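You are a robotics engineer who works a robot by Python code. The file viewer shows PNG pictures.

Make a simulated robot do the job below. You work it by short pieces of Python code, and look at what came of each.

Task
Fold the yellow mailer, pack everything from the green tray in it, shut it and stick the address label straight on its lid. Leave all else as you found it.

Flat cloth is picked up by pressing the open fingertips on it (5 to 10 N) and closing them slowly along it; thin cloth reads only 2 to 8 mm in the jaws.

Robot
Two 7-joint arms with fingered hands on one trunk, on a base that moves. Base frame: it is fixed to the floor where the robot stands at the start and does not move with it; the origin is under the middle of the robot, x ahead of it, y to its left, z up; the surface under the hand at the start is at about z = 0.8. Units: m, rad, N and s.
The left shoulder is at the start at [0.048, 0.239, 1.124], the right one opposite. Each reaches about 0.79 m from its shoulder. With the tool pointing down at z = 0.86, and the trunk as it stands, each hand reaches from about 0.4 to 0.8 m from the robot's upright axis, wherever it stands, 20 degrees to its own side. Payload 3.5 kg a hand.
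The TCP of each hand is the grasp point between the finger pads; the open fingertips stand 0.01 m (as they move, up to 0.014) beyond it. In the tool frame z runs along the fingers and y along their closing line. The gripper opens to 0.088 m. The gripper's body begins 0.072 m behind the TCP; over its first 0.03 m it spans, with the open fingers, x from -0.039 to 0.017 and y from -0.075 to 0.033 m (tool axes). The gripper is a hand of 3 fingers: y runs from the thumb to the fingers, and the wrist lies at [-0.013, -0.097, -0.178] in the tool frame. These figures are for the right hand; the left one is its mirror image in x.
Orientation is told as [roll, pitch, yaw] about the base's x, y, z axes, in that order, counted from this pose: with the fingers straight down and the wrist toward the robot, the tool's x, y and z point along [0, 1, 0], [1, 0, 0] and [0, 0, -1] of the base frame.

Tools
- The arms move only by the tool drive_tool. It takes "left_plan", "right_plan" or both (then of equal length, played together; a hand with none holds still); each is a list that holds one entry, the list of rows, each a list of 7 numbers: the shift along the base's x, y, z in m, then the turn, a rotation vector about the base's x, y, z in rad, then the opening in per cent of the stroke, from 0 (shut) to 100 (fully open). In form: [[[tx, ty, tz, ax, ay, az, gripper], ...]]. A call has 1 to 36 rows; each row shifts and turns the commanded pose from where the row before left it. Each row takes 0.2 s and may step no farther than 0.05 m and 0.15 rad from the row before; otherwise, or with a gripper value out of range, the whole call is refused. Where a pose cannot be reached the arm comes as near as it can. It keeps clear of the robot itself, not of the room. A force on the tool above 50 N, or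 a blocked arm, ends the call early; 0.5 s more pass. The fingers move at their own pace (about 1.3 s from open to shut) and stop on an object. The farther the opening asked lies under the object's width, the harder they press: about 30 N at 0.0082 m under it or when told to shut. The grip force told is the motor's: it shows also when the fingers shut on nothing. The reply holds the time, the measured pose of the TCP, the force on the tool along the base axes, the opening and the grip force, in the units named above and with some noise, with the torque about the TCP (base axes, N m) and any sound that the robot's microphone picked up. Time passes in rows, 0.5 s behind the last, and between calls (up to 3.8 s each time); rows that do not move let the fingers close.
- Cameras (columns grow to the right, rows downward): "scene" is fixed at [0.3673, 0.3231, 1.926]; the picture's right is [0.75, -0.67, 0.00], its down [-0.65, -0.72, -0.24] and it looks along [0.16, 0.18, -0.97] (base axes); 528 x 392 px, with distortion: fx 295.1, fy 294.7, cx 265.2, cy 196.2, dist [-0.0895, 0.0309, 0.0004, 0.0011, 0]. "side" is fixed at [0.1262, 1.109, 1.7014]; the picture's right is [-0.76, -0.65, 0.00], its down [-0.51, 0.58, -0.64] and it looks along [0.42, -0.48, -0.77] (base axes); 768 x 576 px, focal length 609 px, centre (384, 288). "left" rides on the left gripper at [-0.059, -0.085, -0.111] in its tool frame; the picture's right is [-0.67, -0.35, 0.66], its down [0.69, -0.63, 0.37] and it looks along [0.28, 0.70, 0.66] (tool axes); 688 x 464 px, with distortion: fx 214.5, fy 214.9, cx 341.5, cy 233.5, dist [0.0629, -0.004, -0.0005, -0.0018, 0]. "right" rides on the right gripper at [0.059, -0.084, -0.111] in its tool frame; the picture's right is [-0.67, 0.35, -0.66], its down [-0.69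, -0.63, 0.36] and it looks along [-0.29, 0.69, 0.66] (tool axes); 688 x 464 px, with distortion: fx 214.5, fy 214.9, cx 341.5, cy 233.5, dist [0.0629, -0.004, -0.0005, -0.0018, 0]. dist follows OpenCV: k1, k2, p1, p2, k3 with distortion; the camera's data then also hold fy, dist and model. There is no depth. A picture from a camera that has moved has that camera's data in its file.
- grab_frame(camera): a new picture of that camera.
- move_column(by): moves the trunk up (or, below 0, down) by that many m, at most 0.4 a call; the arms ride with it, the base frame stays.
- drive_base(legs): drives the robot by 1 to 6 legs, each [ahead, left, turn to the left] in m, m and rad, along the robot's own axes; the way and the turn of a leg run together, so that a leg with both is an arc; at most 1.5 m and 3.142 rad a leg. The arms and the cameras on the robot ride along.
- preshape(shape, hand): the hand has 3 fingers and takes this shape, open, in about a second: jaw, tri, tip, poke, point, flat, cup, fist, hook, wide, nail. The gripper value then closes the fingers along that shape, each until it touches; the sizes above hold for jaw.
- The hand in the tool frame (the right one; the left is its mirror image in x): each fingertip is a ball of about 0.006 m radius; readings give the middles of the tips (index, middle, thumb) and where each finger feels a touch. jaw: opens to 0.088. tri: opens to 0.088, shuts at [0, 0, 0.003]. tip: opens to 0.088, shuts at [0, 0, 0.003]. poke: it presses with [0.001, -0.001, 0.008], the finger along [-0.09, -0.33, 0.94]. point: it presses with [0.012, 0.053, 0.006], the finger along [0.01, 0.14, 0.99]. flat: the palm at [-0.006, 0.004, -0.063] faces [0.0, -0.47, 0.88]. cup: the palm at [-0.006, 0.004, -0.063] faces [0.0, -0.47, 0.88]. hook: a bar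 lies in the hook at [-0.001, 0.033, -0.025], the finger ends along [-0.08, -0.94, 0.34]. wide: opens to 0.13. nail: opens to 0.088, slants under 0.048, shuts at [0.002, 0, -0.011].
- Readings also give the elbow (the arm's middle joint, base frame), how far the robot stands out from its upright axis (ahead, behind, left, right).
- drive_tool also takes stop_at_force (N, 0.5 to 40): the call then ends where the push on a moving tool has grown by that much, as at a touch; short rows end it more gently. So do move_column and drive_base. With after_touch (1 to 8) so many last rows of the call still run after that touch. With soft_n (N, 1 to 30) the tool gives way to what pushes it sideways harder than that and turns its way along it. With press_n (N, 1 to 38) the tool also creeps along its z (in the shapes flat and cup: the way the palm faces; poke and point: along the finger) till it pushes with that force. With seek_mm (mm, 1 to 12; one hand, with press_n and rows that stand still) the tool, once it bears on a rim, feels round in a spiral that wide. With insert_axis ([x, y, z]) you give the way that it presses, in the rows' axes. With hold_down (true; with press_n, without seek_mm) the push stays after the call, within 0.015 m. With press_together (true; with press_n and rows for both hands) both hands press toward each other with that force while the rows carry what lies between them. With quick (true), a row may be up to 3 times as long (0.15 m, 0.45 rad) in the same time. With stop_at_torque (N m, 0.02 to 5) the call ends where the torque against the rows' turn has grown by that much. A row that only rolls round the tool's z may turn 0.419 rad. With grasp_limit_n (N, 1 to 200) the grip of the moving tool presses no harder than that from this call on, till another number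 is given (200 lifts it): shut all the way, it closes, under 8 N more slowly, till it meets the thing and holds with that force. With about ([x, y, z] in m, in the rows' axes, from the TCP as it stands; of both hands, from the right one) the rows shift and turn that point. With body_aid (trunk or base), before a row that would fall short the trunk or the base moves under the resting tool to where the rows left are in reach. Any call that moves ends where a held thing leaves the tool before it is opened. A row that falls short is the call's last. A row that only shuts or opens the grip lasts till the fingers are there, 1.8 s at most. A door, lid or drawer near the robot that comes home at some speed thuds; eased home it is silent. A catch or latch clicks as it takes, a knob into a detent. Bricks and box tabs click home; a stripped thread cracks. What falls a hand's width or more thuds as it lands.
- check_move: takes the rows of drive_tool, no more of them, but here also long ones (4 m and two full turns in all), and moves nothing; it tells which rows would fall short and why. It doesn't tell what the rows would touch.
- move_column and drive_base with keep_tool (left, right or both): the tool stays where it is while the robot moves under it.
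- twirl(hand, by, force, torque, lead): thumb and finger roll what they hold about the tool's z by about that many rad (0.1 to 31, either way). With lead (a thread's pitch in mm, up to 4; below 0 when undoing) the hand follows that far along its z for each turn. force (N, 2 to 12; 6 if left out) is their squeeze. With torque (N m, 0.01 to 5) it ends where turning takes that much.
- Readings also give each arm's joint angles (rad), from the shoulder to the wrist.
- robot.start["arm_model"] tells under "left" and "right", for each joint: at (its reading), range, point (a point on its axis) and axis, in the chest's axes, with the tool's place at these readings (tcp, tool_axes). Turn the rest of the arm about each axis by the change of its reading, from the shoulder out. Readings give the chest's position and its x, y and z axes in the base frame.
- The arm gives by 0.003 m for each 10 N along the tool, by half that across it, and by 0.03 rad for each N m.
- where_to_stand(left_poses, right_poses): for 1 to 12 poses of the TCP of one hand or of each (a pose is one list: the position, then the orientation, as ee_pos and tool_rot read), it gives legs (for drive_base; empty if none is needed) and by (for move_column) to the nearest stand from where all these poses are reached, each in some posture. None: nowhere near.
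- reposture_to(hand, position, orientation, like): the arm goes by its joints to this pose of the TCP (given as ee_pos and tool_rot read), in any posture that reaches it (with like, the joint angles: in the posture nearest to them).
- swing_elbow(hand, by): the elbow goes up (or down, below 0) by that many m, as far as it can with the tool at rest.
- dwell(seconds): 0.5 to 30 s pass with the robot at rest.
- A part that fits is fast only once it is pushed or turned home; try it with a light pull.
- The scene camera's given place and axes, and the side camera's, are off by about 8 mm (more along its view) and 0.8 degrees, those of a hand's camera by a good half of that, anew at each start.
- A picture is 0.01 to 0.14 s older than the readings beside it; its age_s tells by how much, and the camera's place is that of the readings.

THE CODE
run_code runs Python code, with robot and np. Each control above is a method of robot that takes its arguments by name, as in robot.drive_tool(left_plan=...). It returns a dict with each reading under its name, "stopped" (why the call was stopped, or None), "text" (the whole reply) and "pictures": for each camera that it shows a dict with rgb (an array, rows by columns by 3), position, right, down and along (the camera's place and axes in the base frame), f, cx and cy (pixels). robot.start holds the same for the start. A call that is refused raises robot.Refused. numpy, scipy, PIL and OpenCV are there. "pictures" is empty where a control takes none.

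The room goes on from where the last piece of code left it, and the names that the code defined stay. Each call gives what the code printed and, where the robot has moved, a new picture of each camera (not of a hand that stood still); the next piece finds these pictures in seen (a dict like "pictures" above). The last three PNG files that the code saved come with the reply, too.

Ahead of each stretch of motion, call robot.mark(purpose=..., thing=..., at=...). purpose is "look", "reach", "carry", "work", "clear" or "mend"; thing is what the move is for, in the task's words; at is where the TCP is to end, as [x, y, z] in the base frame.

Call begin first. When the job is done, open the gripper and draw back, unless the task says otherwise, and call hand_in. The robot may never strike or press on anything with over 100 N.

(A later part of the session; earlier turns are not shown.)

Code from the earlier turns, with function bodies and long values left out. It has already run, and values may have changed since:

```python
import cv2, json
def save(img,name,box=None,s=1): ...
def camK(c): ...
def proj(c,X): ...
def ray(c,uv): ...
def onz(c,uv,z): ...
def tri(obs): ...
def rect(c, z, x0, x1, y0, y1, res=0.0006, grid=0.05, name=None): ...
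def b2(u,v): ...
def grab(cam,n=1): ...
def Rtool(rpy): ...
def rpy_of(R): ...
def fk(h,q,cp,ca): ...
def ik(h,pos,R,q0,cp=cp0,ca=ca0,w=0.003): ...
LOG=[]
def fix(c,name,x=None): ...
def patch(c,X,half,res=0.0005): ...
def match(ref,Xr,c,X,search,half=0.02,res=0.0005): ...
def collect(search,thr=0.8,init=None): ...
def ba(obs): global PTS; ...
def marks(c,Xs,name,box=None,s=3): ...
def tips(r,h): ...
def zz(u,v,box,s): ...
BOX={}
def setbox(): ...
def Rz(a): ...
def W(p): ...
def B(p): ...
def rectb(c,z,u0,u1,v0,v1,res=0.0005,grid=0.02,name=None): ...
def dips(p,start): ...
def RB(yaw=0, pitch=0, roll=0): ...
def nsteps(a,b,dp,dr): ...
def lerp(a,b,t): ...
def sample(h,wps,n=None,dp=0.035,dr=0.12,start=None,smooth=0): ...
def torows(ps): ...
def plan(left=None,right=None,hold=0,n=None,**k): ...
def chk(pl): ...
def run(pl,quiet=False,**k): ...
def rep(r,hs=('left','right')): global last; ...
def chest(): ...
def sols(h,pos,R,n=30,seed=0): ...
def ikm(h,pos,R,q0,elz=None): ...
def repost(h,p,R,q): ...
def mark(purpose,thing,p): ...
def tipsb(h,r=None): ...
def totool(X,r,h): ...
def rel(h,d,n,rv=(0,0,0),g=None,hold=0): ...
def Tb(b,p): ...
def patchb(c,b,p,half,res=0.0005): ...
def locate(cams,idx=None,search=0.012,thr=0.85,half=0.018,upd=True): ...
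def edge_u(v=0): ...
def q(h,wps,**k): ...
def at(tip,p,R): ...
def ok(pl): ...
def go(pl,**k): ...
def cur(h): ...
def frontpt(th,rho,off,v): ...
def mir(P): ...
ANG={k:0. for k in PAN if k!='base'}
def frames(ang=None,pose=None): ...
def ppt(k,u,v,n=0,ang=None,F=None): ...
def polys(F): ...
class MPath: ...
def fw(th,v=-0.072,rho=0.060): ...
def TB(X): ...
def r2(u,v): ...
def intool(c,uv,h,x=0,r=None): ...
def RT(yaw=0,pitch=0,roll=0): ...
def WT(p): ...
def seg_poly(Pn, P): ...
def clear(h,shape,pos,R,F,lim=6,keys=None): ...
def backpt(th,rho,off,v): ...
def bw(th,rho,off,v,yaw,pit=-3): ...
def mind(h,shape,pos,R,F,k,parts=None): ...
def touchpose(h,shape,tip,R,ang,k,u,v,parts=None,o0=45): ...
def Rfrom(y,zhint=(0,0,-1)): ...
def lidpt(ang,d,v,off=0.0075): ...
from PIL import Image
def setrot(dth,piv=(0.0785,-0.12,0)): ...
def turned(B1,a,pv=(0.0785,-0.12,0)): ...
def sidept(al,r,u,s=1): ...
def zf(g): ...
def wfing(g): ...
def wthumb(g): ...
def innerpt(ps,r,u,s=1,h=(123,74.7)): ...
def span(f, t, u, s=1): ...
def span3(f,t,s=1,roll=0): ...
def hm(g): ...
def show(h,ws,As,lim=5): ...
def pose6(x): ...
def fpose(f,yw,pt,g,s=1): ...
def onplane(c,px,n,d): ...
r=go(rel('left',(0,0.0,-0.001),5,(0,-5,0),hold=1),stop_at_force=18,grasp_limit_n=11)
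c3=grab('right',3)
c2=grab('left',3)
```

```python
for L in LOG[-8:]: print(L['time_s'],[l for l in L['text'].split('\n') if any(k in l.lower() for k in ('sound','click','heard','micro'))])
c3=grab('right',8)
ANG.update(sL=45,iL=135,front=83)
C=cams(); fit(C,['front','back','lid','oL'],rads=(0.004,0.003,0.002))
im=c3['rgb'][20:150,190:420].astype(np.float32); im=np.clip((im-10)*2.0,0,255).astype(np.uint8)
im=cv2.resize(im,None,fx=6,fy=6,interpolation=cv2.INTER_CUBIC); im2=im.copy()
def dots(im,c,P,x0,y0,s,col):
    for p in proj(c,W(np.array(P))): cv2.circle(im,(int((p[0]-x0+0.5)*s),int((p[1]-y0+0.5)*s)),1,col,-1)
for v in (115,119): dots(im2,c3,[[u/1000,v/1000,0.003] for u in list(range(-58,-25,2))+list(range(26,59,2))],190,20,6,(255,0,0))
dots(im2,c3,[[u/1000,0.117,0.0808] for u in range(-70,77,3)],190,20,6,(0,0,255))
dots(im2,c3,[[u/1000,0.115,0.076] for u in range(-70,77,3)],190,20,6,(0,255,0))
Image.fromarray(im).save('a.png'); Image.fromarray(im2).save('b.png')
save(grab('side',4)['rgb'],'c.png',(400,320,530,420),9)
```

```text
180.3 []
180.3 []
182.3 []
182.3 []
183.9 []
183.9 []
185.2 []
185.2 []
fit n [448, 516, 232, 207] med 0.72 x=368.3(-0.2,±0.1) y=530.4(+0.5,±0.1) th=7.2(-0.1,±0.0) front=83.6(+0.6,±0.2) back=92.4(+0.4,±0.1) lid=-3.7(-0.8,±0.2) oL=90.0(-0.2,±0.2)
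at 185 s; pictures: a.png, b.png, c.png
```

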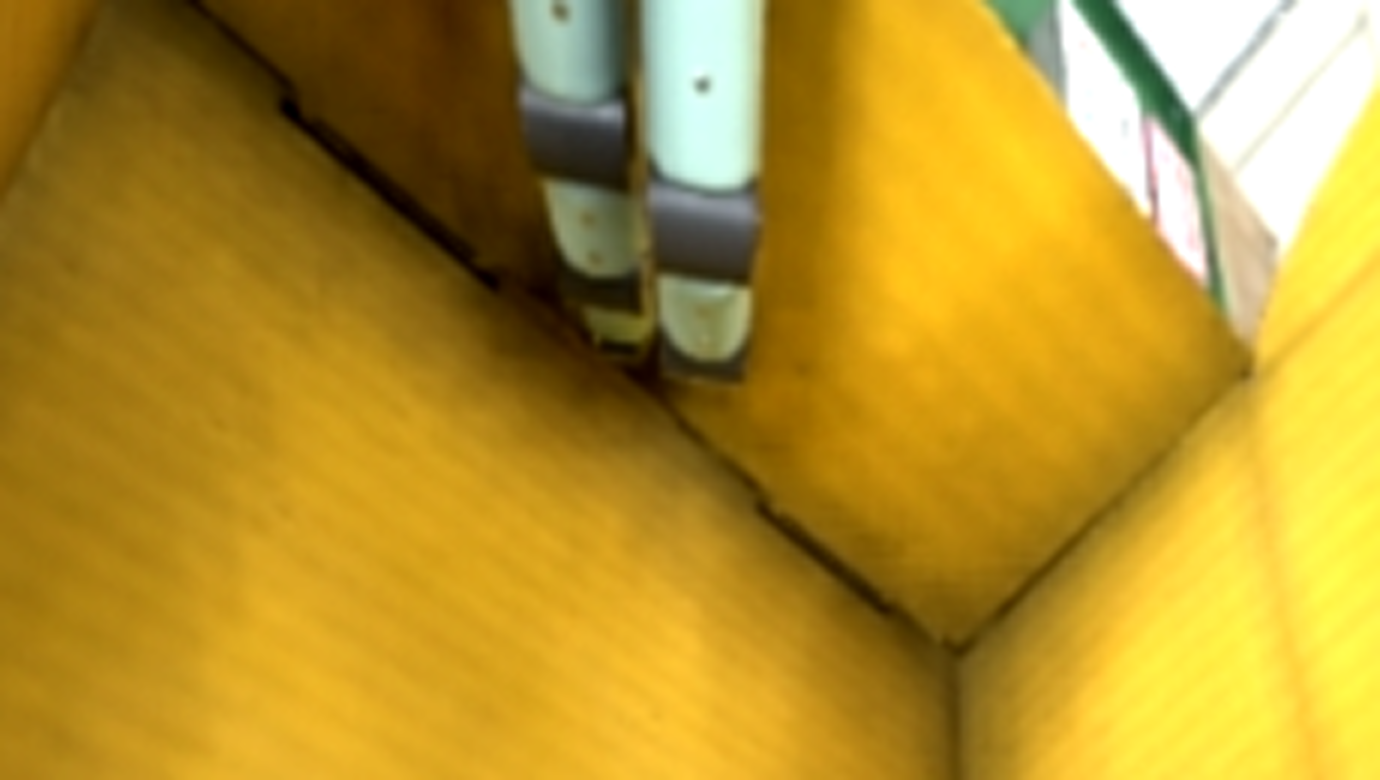

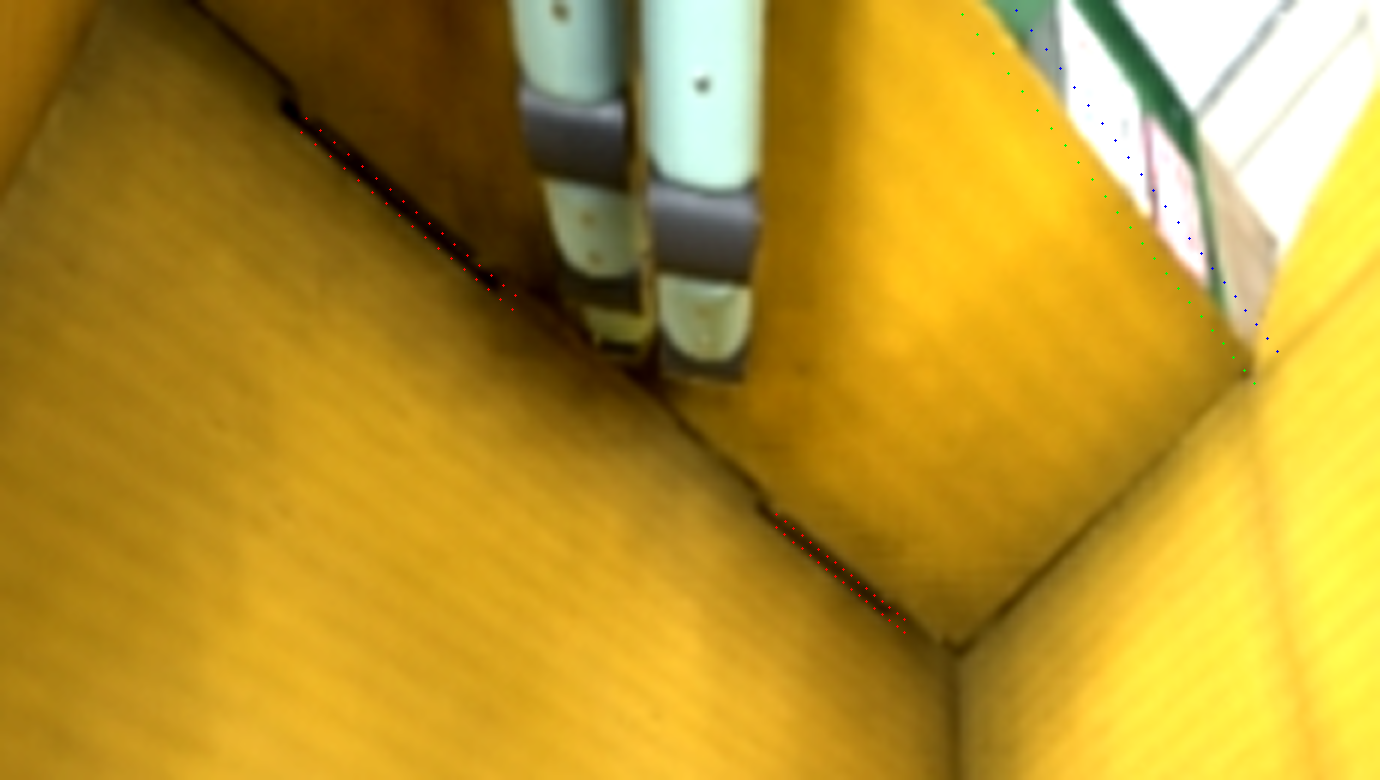

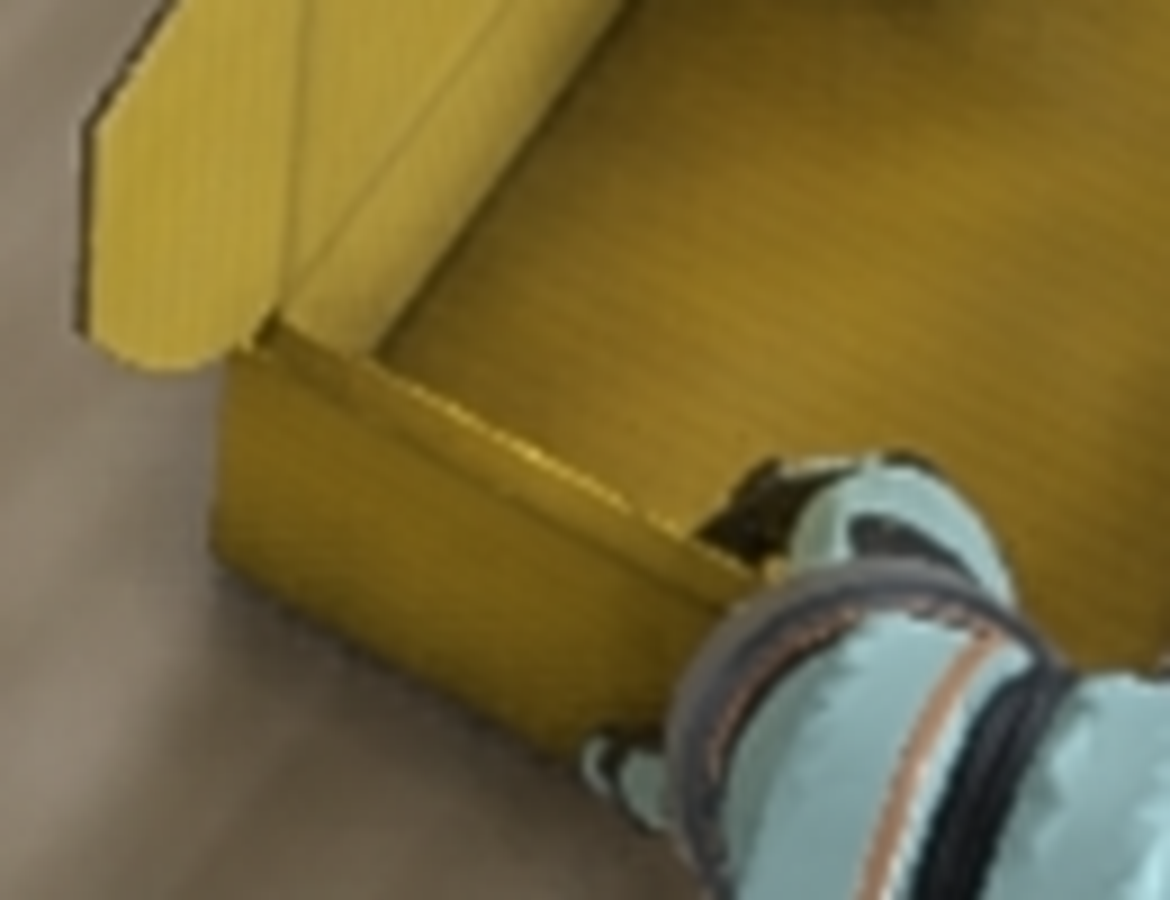

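```python
mark('work','yellow mailer (let the left tabs find their slots)',cur('left')[0]+[0,0,0.009])
pl=rel('left',(0,-0.003,0.009),3,hold=2)
for i,row in enumerate(pl['left']): pl['left'][i]=row[:6]+[0 if i<1 else 11.0]
r=go(pl); rep(r,['right']); print(tipsb('left'), r['left_wrist_torque'])
def tabview():
    c3=grab('right',4); im=c3['rgb'][20:150,190:420].astype(np.float32); im=np.clip((im-10)*2.0,0,255).astype(np.uint8)
    Image.fromarray(cv2.resize(im,None,fx=6,fy=6,interpolation=cv2.INTER_CUBIC)).save('a.png')
tabview(); save(grab('left',3)['rgb'],'b.png',(220,100,470,320),4)
```

```text
t 186.7 stopped None ["left joints allow a turn about the tool's z of: [4.887, -1.047]"]
  left uvz [ -7.8 119.6  21.8] y/p/r [-89.8   1.3  33.3] F [ 0.6 -0.4  6.2] w 0.0141 g 0.1 [('left_touch', [[-0.0051, 0.0047, 0.0026], [0.0091, 0.0044, 0.0027], [-0.0003, -0.0071, 0.0027]])]
t 186.7 stopped None ["left joints allow a turn about the tool's z of: [4.887, -1.047]"]
  right uvz [ 35.  -82.3  19.1] y/p/r [61.   0.  -0.4] F [ 1.6 -2.7 11.3] w 0.0 g 30.2 [('right_touch', [[0.0063, 0.0027, 0.0027], [-0.0089, -0.0008, 0.0008], [0.002, -0.0003, 0.0032]])]
[[-10.  110.7  16.3]
 [  1.2 110.4  24.1]
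 [ -6.9 131.1  20.5]] [0.0, 0.48, 0.06]
at 187 s; pictures: scene, side, a.png, b.png
```

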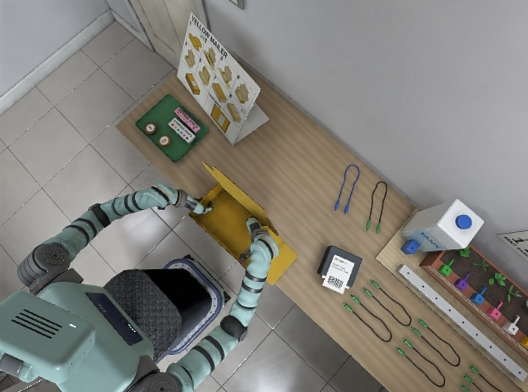

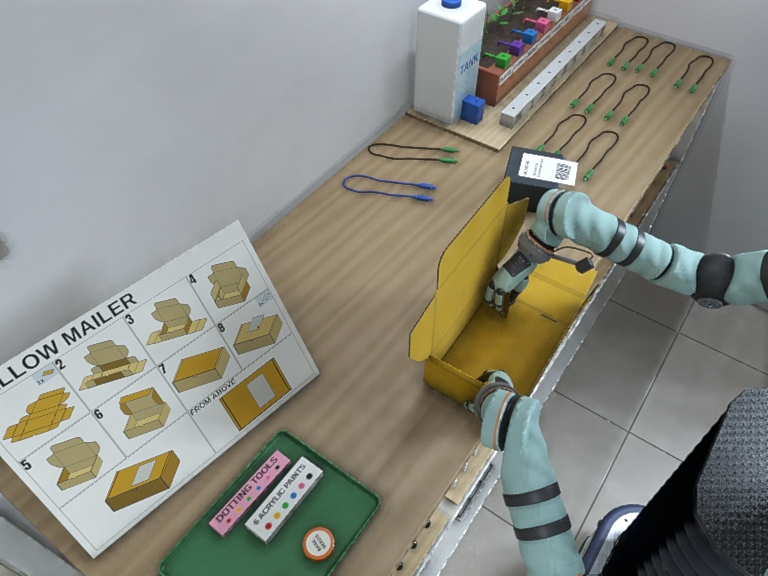

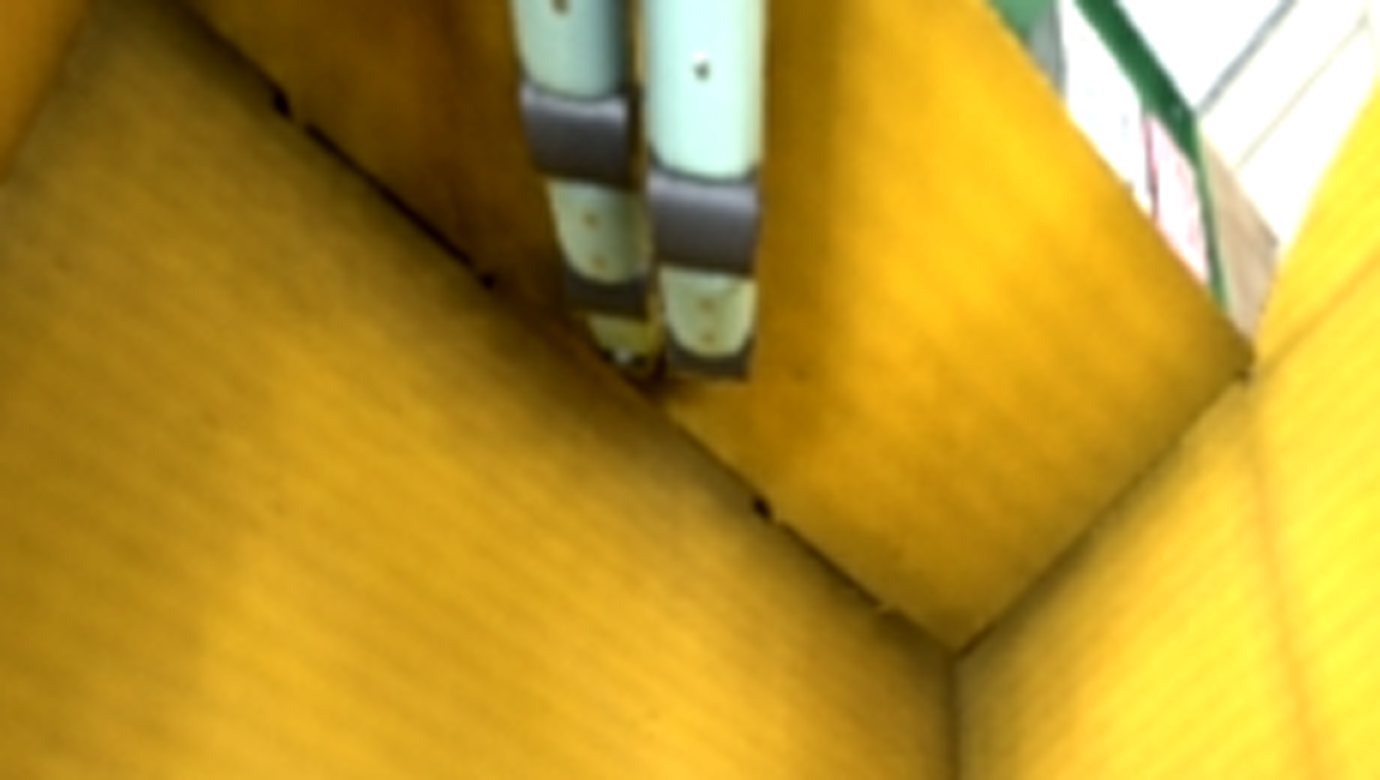

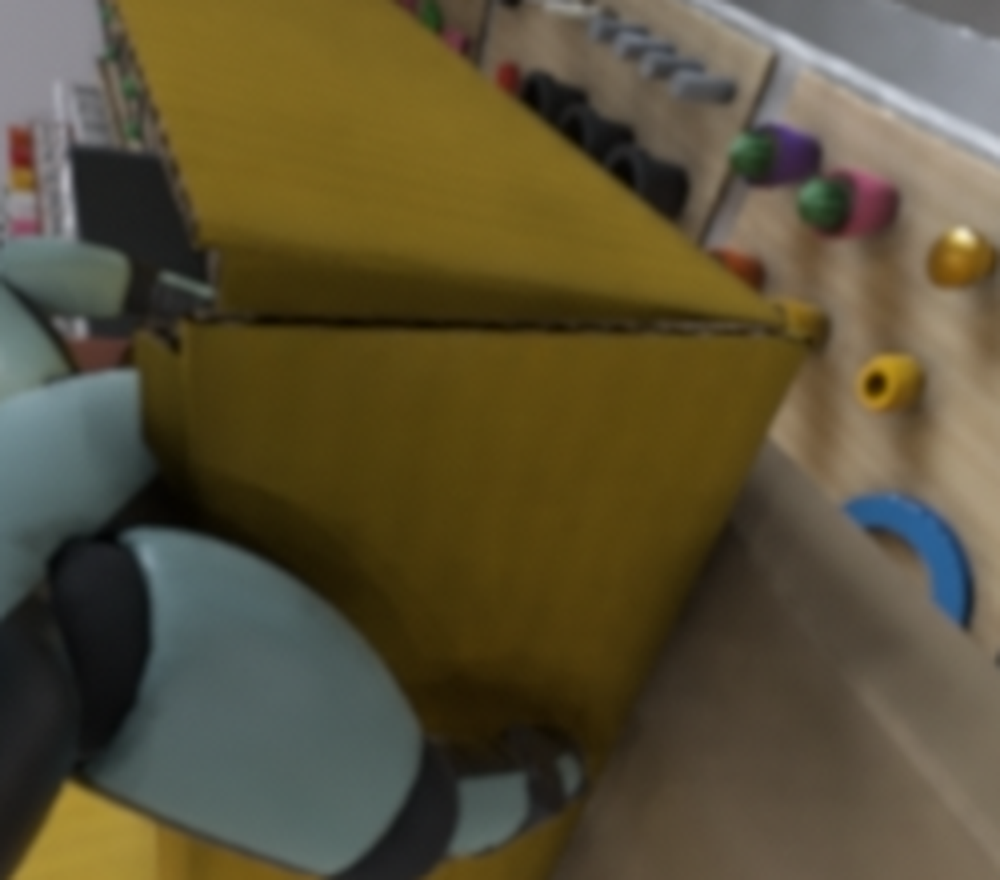

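```python
mark('work','yellow mailer (press the left wall top down until the tabs click)',cur('left')[0]-[0,0,0.009])
r=go(rel('left',(0,0,-0.010),5,hold=1),stop_at_force=28); rep(r,['right']); print(tipsb('left'), r['left_wrist_torque'])
tabview(); save(grab('left',3)['rgb'],'b.png',(220,100,470,320),4)
```

```text
t 188.1 stopped None ["left joints allow a turn about the tool's z of: [4.887, -1.047]"]
  left uvz [ -8.8 116.7  19.6] y/p/r [-89.5   1.6  32.5] F [ 2.1 -0.3 26.3] w 0.0145 g 0.0 [('left_touch', [[-0.0057, 0.0037, 0.0022], None, [0.0016, -0.0075, 0.0019]])]
t 188.1 stopped None ["left joints allow a turn about the tool's z of: [4.887, -1.047]"]
  right uvz [ 35.4 -82.5  20.9] y/p/r [61.  -0.1 -0.4] F [ 2.8 -3.1 12.1] w 0.0 g 30.4 [('right_touch', [[0.0066, 0.0029, 0.0028], [-0.009, -0.0011, 0.0015], [0.0015, -0.0011, 0.003]])]
[[-11.8 107.2  15.2]
 [  0.3 107.6  21.7]
 [ -6.5 129.3  19.1]] [0.17, 1.18, 0.24]
at 188 s; pictures: scene, side, a.png, b.png
```

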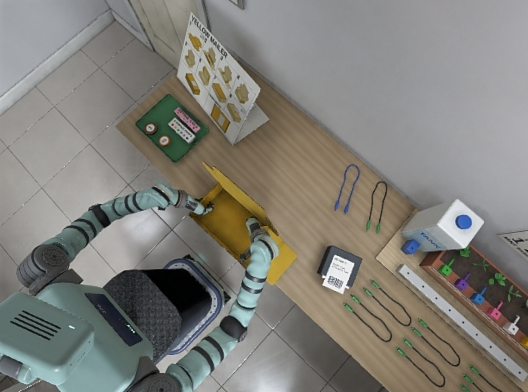

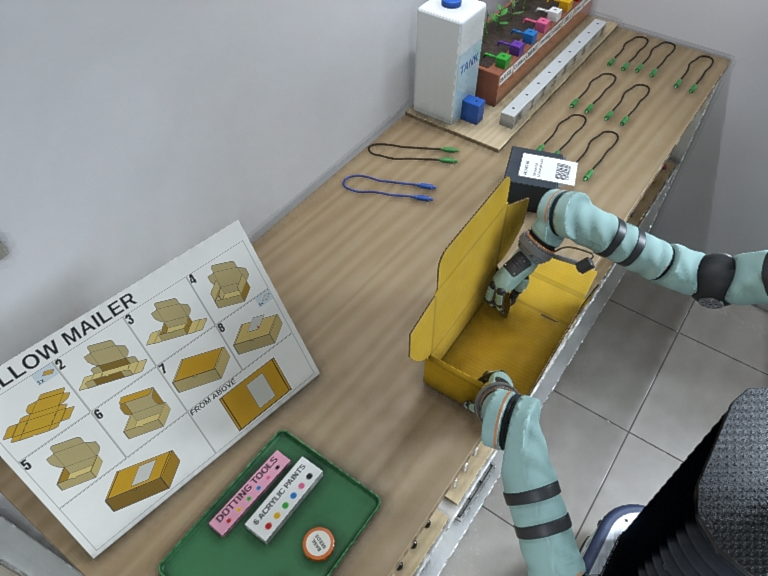

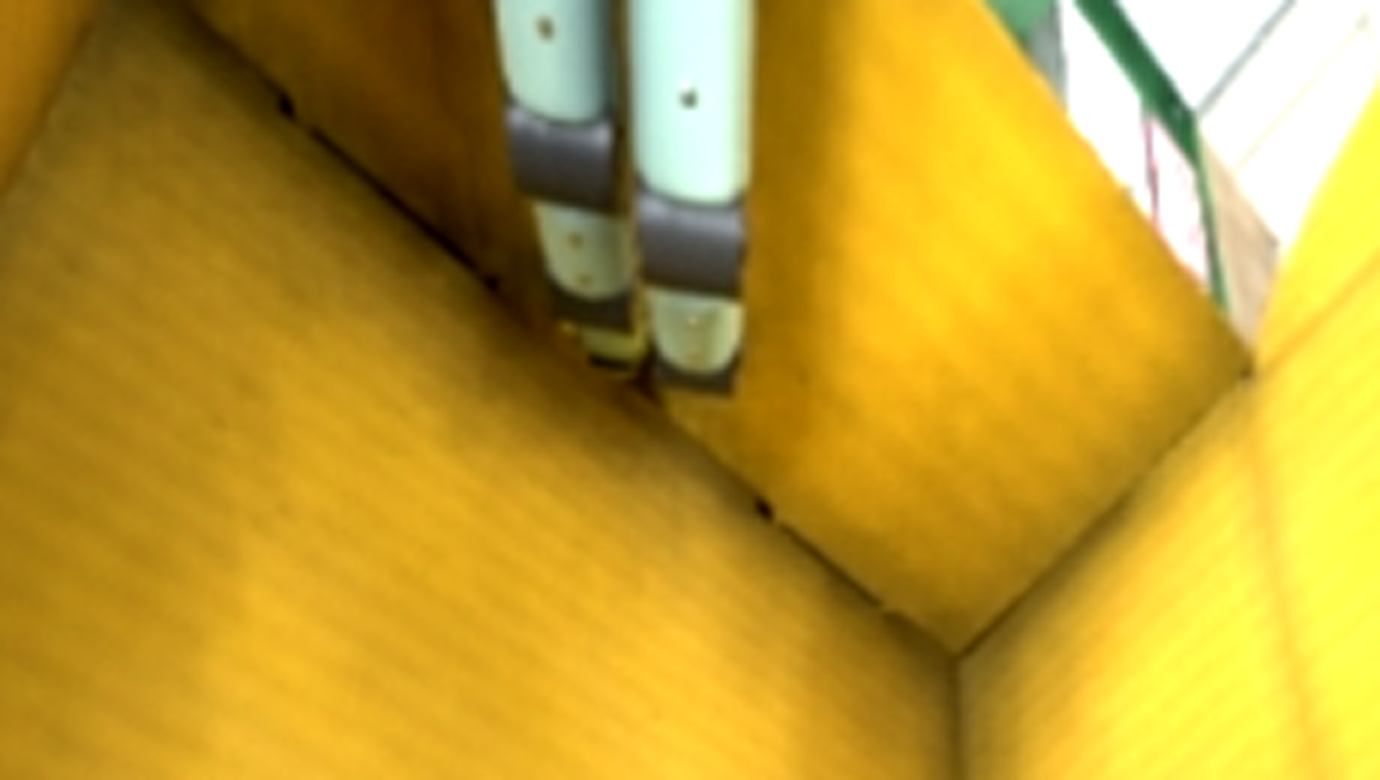

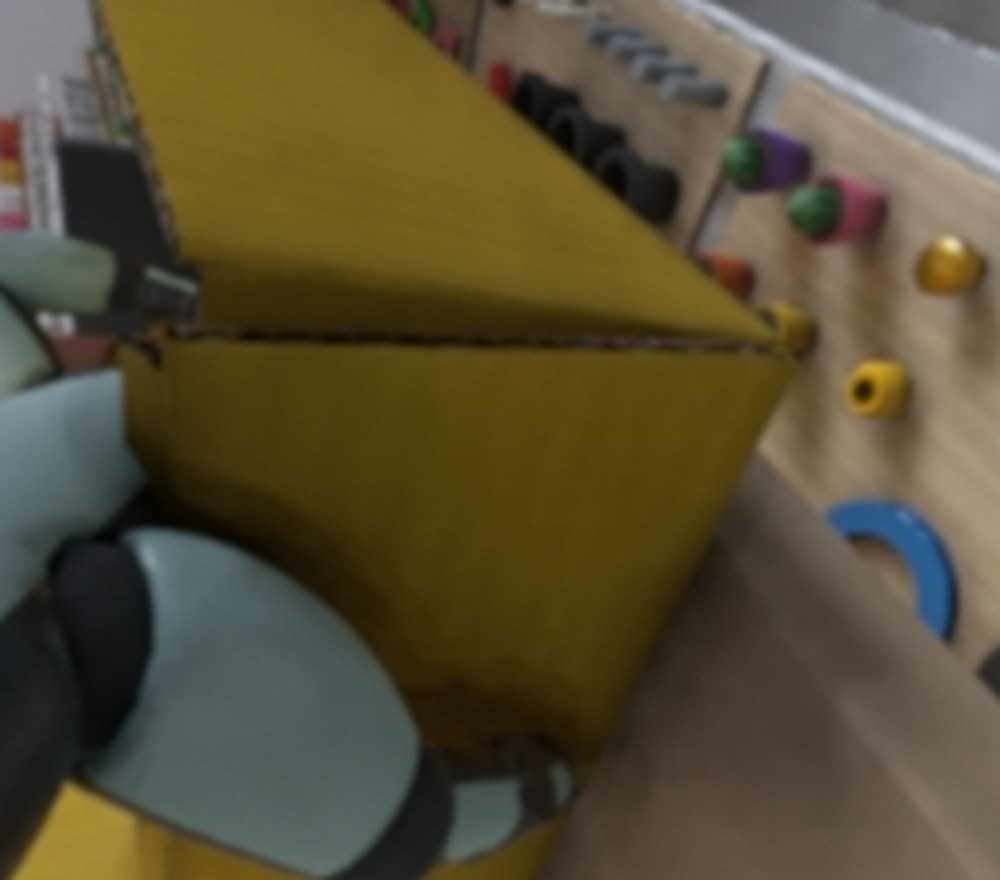

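```python
mark('work','yellow mailer (let the left tabs find their slots)',cur('left')[0]+[0,0,0.009])
pl=rel('left',(0,-0.002,0.010),8,hold=1)
pl['left']=[row[:6]+[14.5] for row in pl['left']]
r=go(pl); rep(r,['right']); print(tipsb('left'), r['left_wrist_torque'])
tabview(); save(grab('left',3)['rgb'],'b.png',(220,100,470,320),4)
```

```text
t 190.3 stopped None ["left joints allow a turn about the tool's z of: [4.887, -1.047]"]
  left uvz [ -7.5 116.3  21.1] y/p/r [-89.8   1.5  33.4] F [1.3 1.5 5.8] w 0.018 g 0.1 [('left_touch', [[-0.0052, 0.0069, 0.0027], None, [-0.0011, -0.0078, 0.0014]])]
t 190.3 stopped None ["left joints allow a turn about the tool's z of: [4.887, -1.047]"]
  right uvz [ 35.8 -82.   20.6] y/p/r [61.   0.  -0.4] F [ 1.7 -2.3 11.9] w 0.0 g 30.2 [('right_touch', [[0.0066, 0.0031, 0.0029], [-0.0097, -0.0017, 0.0007], [0.0016, -0.0008, 0.0027]])]
[[ -8.3 106.1  16.6]
 [  1.6 104.3  23.3]
 [ -7.6 128.5  20.2]] [0.06, 0.36, 0.04]
at 190 s; pictures: scene, left, side, a.png, b.png
```

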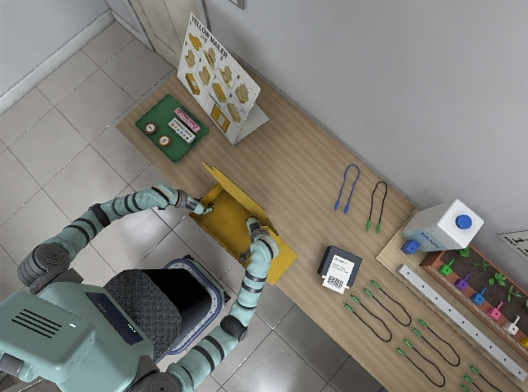

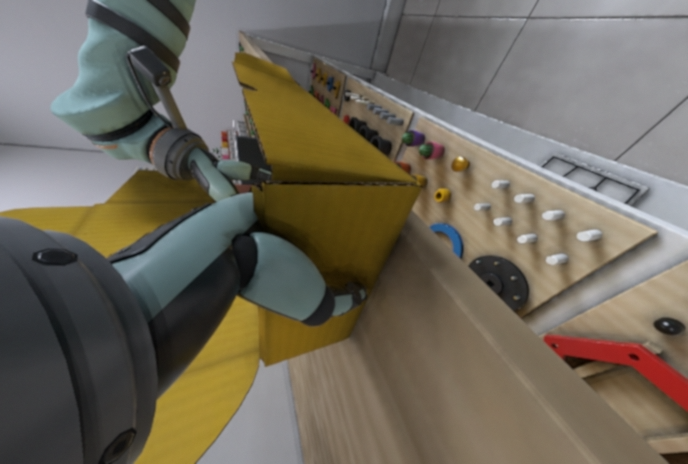

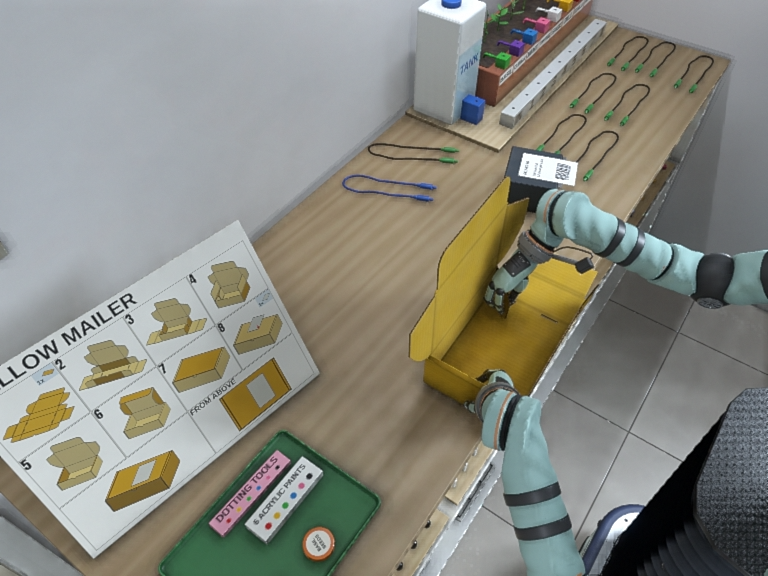

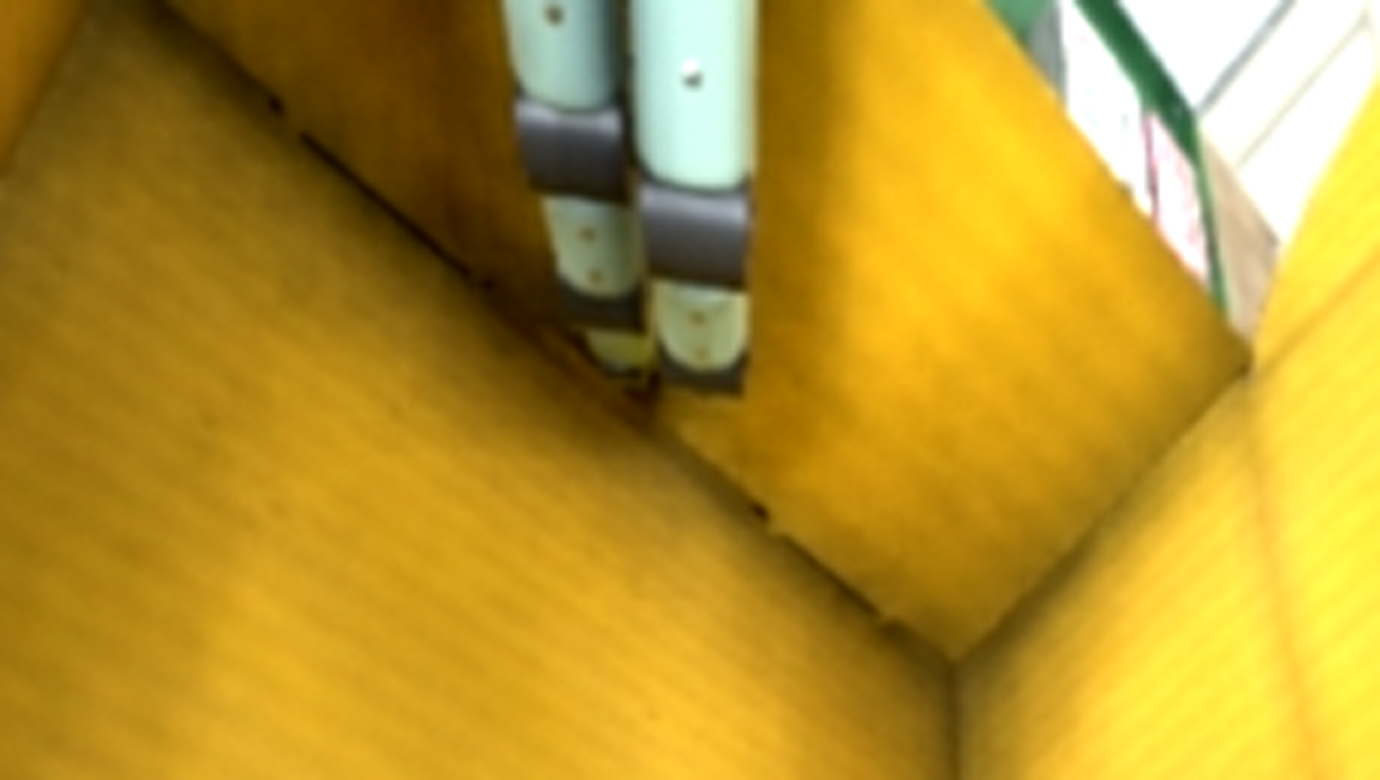

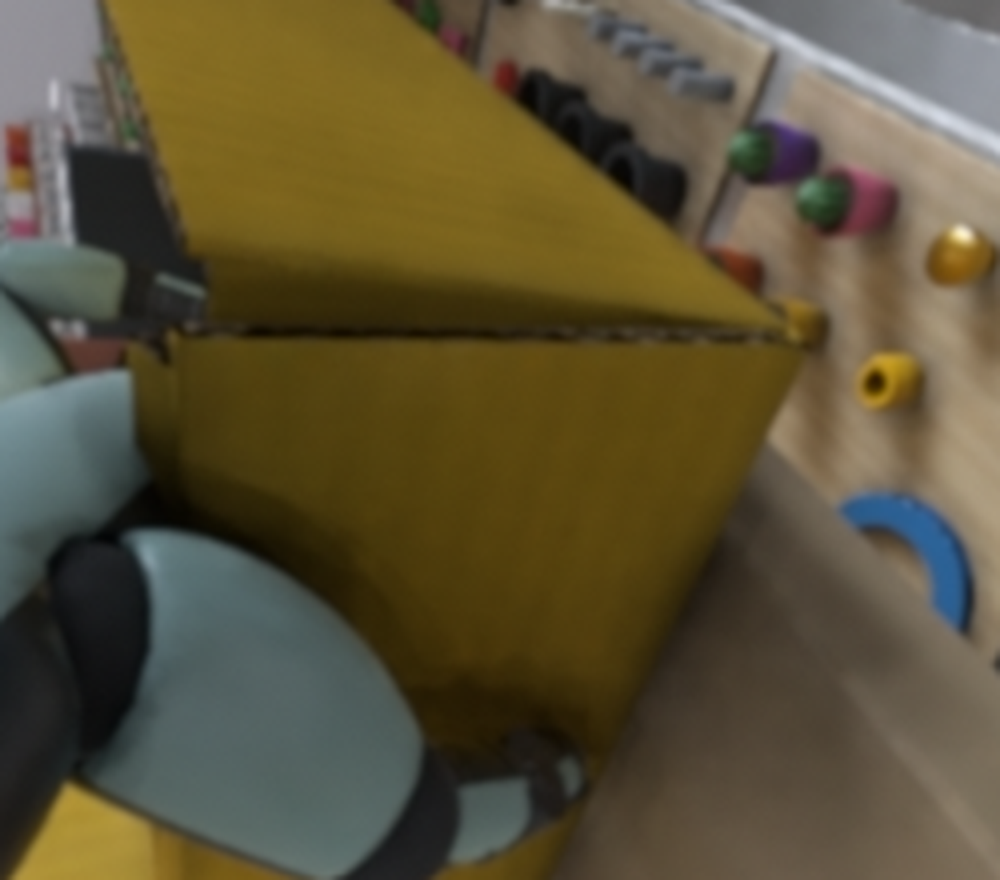

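```python
mark('work','yellow mailer (let the back wall stand upright)',cur('right')[0]+[0,0,0.007])
r=go(rel('right',(0.0015,0,0.007),3)); 
mark('work','yellow mailer (press the left wall top down until the tabs click)',cur('left')[0]-[0,0,0.009])
pl=rel('left',(0,0.004,-0.001),2); pl['left']=[row[:6]+[0.] for row in pl['left']]
pl['left']+=[[0,0,-0.002,0,0,0,0.]]*4+[[0.]*7]
r=go(pl,stop_at_force=28,grasp_limit_n=9); rep(r,['right']); print(tipsb('left'), r['left_wrist_torque'])
tabview(); save(grab('left',3)['rgb'],'b.png',(220,100,470,320),4)
```

```text
t 192.1 stopped None ["right joints allow a turn about the tool's z of: [1.745, -1.222]"]
  right uvz [ 34.9 -81.8  22.7] y/p/r [61.  -0.1 -0.2] F [ 0.6 -1.1  0.3] w 0.0 g 30.0 [('right_touch', [[0.006, 0.0028, 0.0026], [-0.0077, -0.0014, 0.0007], [0.0024, -0.0015, 0.0042]])]
t 193.7 stopped None ["left joints allow a turn about the tool's z of: [4.887, -1.047]"]
  left uvz [ -8.7 118.   17.2] y/p/r [-89.5   2.   32.6] F [ 1.6 -2.8 23. ] w 0.0118 g 8.8 [('left_touch', [[-0.0043, 0.0022, 0.0025], None, [0.0002, -0.0074, 0.0022]])]
t 193.7 stopped None ["left joints allow a turn about the tool's z of: [4.887, -1.047]"]
  right uvz [ 34.6 -81.4  23.6] y/p/r [61.  -0.1 -0.2] F [-1.5  1.   2.8] w 0.0 g 30.0 [('right_touch', [[0.0065, 0.0029, 0.0034], [-0.0084, -0.0003, 0.0002], [0.0022, -0.001, 0.0036]])]
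[[-11.4 110.7  13. ]
 [  0.  110.2  20.2]
 [ -7.1 128.7  15.9]] [0.42, 1.08, 0.4]
at 194 s; pictures: scene, left, side, a.png, b.png
```

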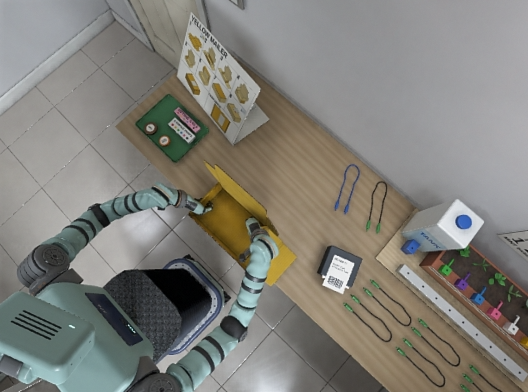

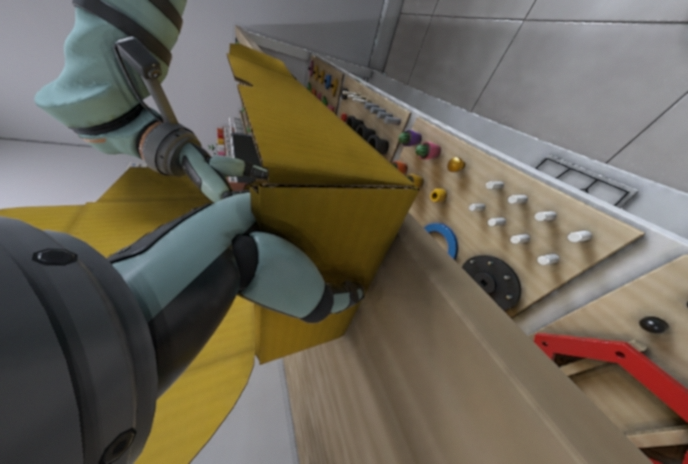

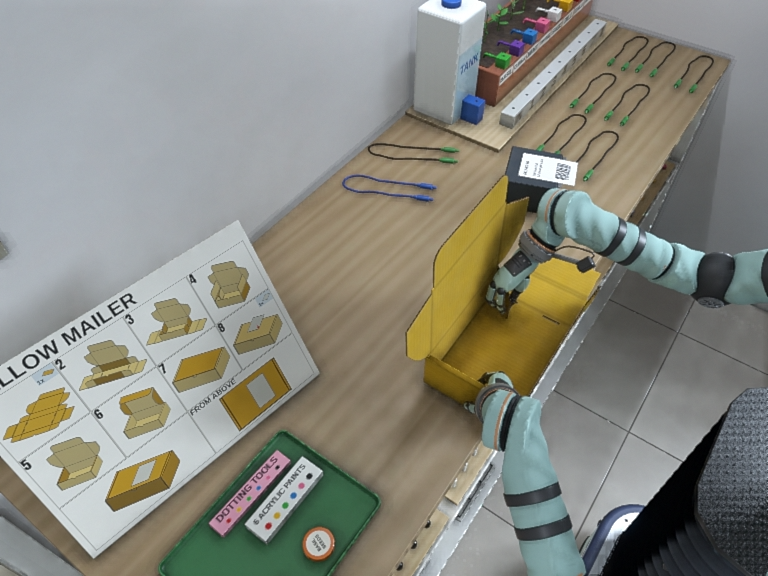

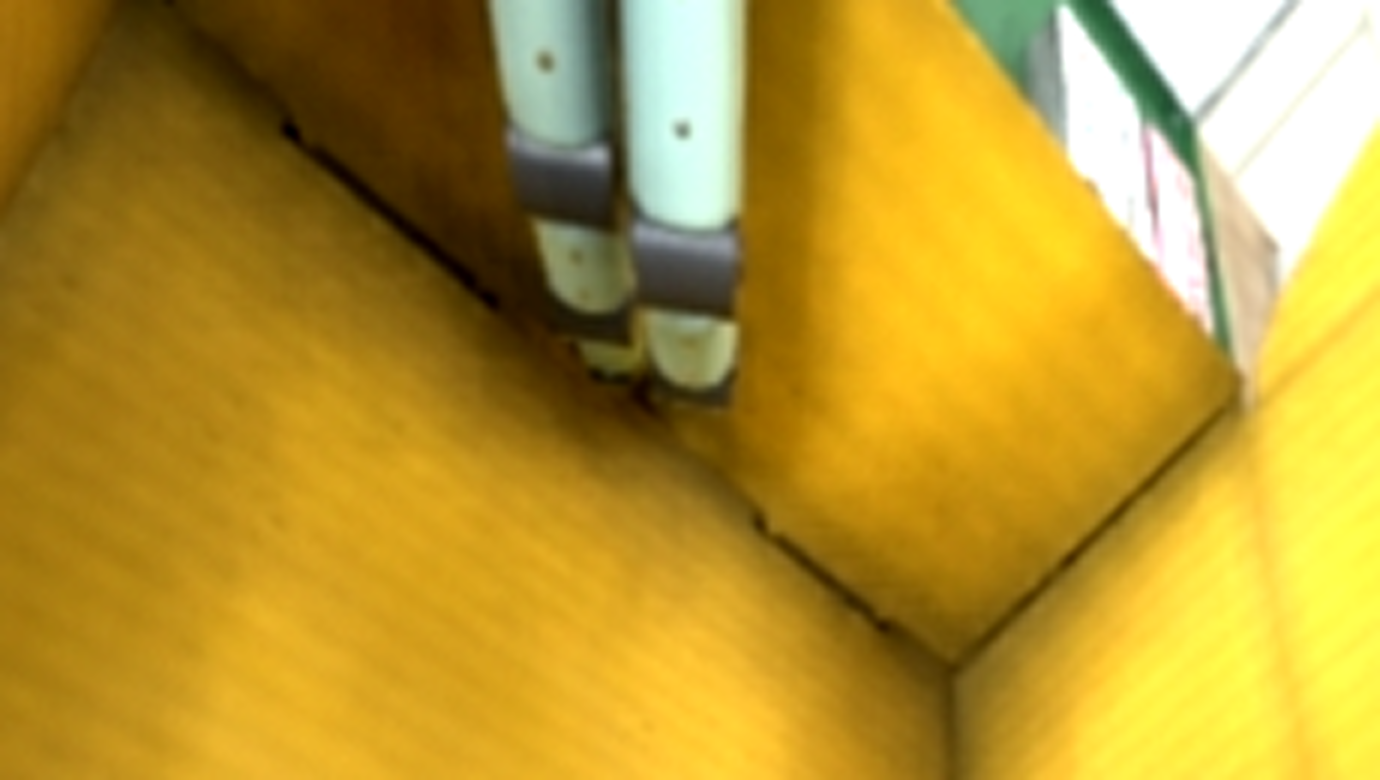

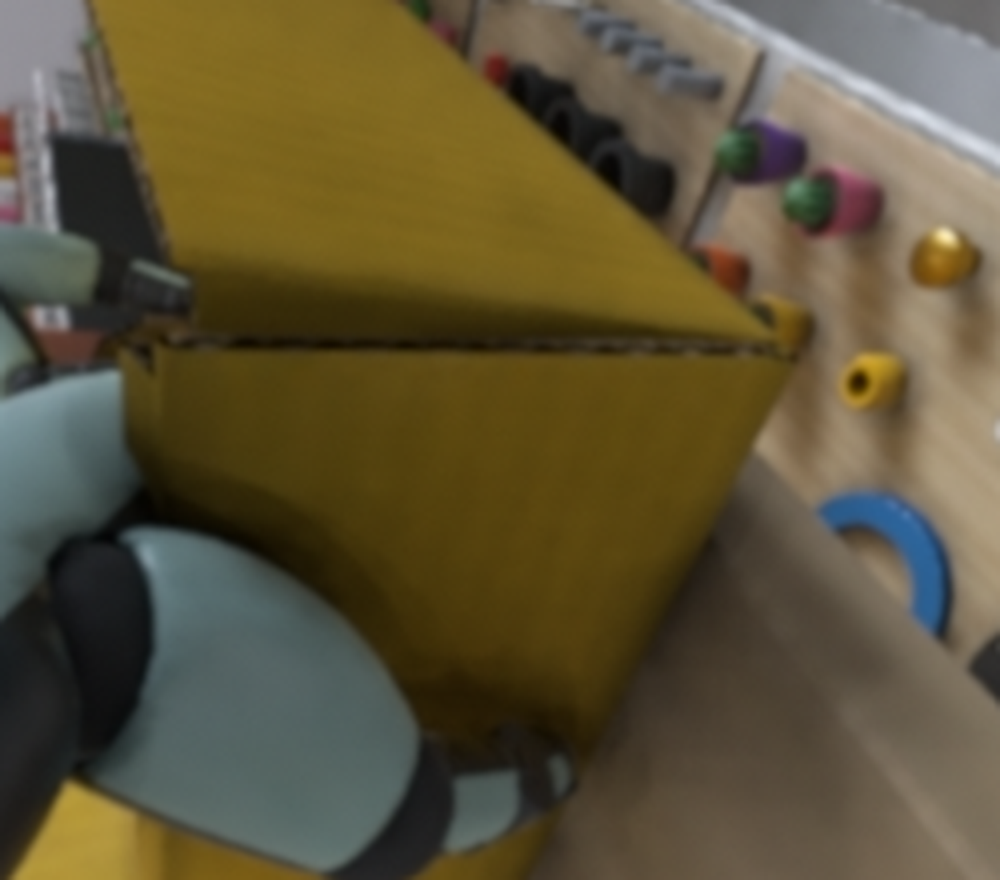

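```python
print(r['text'])
C=cams(); fit(C,['front','back','lid','oL'],rads=(0.004,0.003,0.002))
c3=grab('right',8)
def px6(x,y): return (190+x/6-0.5,20+y/6-0.5)
print('ridge at v=116:',[onplane(c3,px6(*p),[0,1,0],0.116).round(1) for p in ((947,0),(1100,205),(1240,378))])
print('slot inner edge:',[onplane(c3,px6(*p),[0,0,1],0.003).round(1) for p in ((288,136),(492,308),(756,528),(884,634))])
im=c3['rgb'][20:150,190:420].astype(np.float32); im=np.clip((im-10)*2.0,0,255).astype(np.uint8)
save(c3['rgb'],'a.png',(200,0,440,150),6)
save(grab('side',6)['rgb'],'c.png',(400,320,530,420),9)
save(grab('scene',6)['rgb'],'b.png',(185,180,235,230),18)
```

```text
time_s: 193.7
left_ee_pos: [0.3449, 0.6464, 0.8172]
left_tool_rot: [0.57, 0.03, -1.416]
left_contact_force: [1.9, -2.6, 23.0]
left_wrist_torque: [0.42, 1.08, 0.4]
left_gripper_width: 0.0118
left_finger_force: 8.8
left_shape: wide
left_fingertips: [[-0.0046, 0.0073, 0.0018], [0.0089, 0.008, 0.0018], [0.0007, -0.0106, 0.0024]]
left_touch: [[-0.0043, 0.0022, 0.0025], -, [0.0002, -0.0074, 0.0022]]
left_joint angles: [0.536, 0.515, -0.333, 1.915, 1.229, -1.438, -0.618]
left_elbow: [0.0091, 0.8624, 0.8784]
right_ee_pos: [0.4129, 0.454, 0.8236]
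right_tool_rot: [-0.003, -0.001, 1.19]
right_contact_force: [-1.6, 0.8, 2.8]
right_wrist_torque: [-0.01, 0.06, -0.01]
right_gripper_width: 0.0
right_finger_force: 30.0
right_shape: jaw
right_fingertips: [[0.0055, 0.0066, 0.0036], [-0.0095, 0.0026, 0.0014], [0.0036, -0.0047, 0.0027]]
right_touch: [[0.0065, 0.0029, 0.0034], [-0.0084, -0.0003, 0.0002], [0.0022, -0.001, 0.0036]]
right_joint angles: [0.859, 0.239, -0.197, 1.407, 1.34, -1.772, -0.065]
right_elbow: [0.1468, 0.2374, 0.9087]
left joints allow a turn about the tool's z of: [4.887, -1.047]
trunk travel left (down, up): [-0.201, 0.253]
robot x, y, heading: [-0.1653, 0.4799, 0.08]
stands out: [0.607, 0.253, 0.435, 0.334]
chest position: [-0.1454, 0.4818, 1.1231]
chest axes: [[0.9823, 0.0801, -0.1695], [-0.0811, 0.9967, 0.0007], [0.169, 0.0131, 0.9855]]
fit n [457, 520, 243, 213] med 0.73 x=366.6(-1.8,±0.1) y=531.0(+0.6,±0.1) th=6.4(-0.9,±0.0) front=84.1(+0.5,±0.2) back=91.4(-1.1,±0.2) lid=-4.3(-0.6,±0.2) oL=90.5(+0.5,±0.2)
ridge at v=116: [array([  1.7, 116. ,  78.3]), array([ 34.4, 116. ,  77.5]), array([ 70.2, 116. ,  77.6])]
slot inner edge: [array([-60.2, 116.7,   3. ]), array([-29.3, 116.5,   3. ]), array([ 22.4, 116.2,   3. ]), array([ 53.8, 115.7,   3. ])]
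at 194 s; pictures: a.png, c.png, b.png
```

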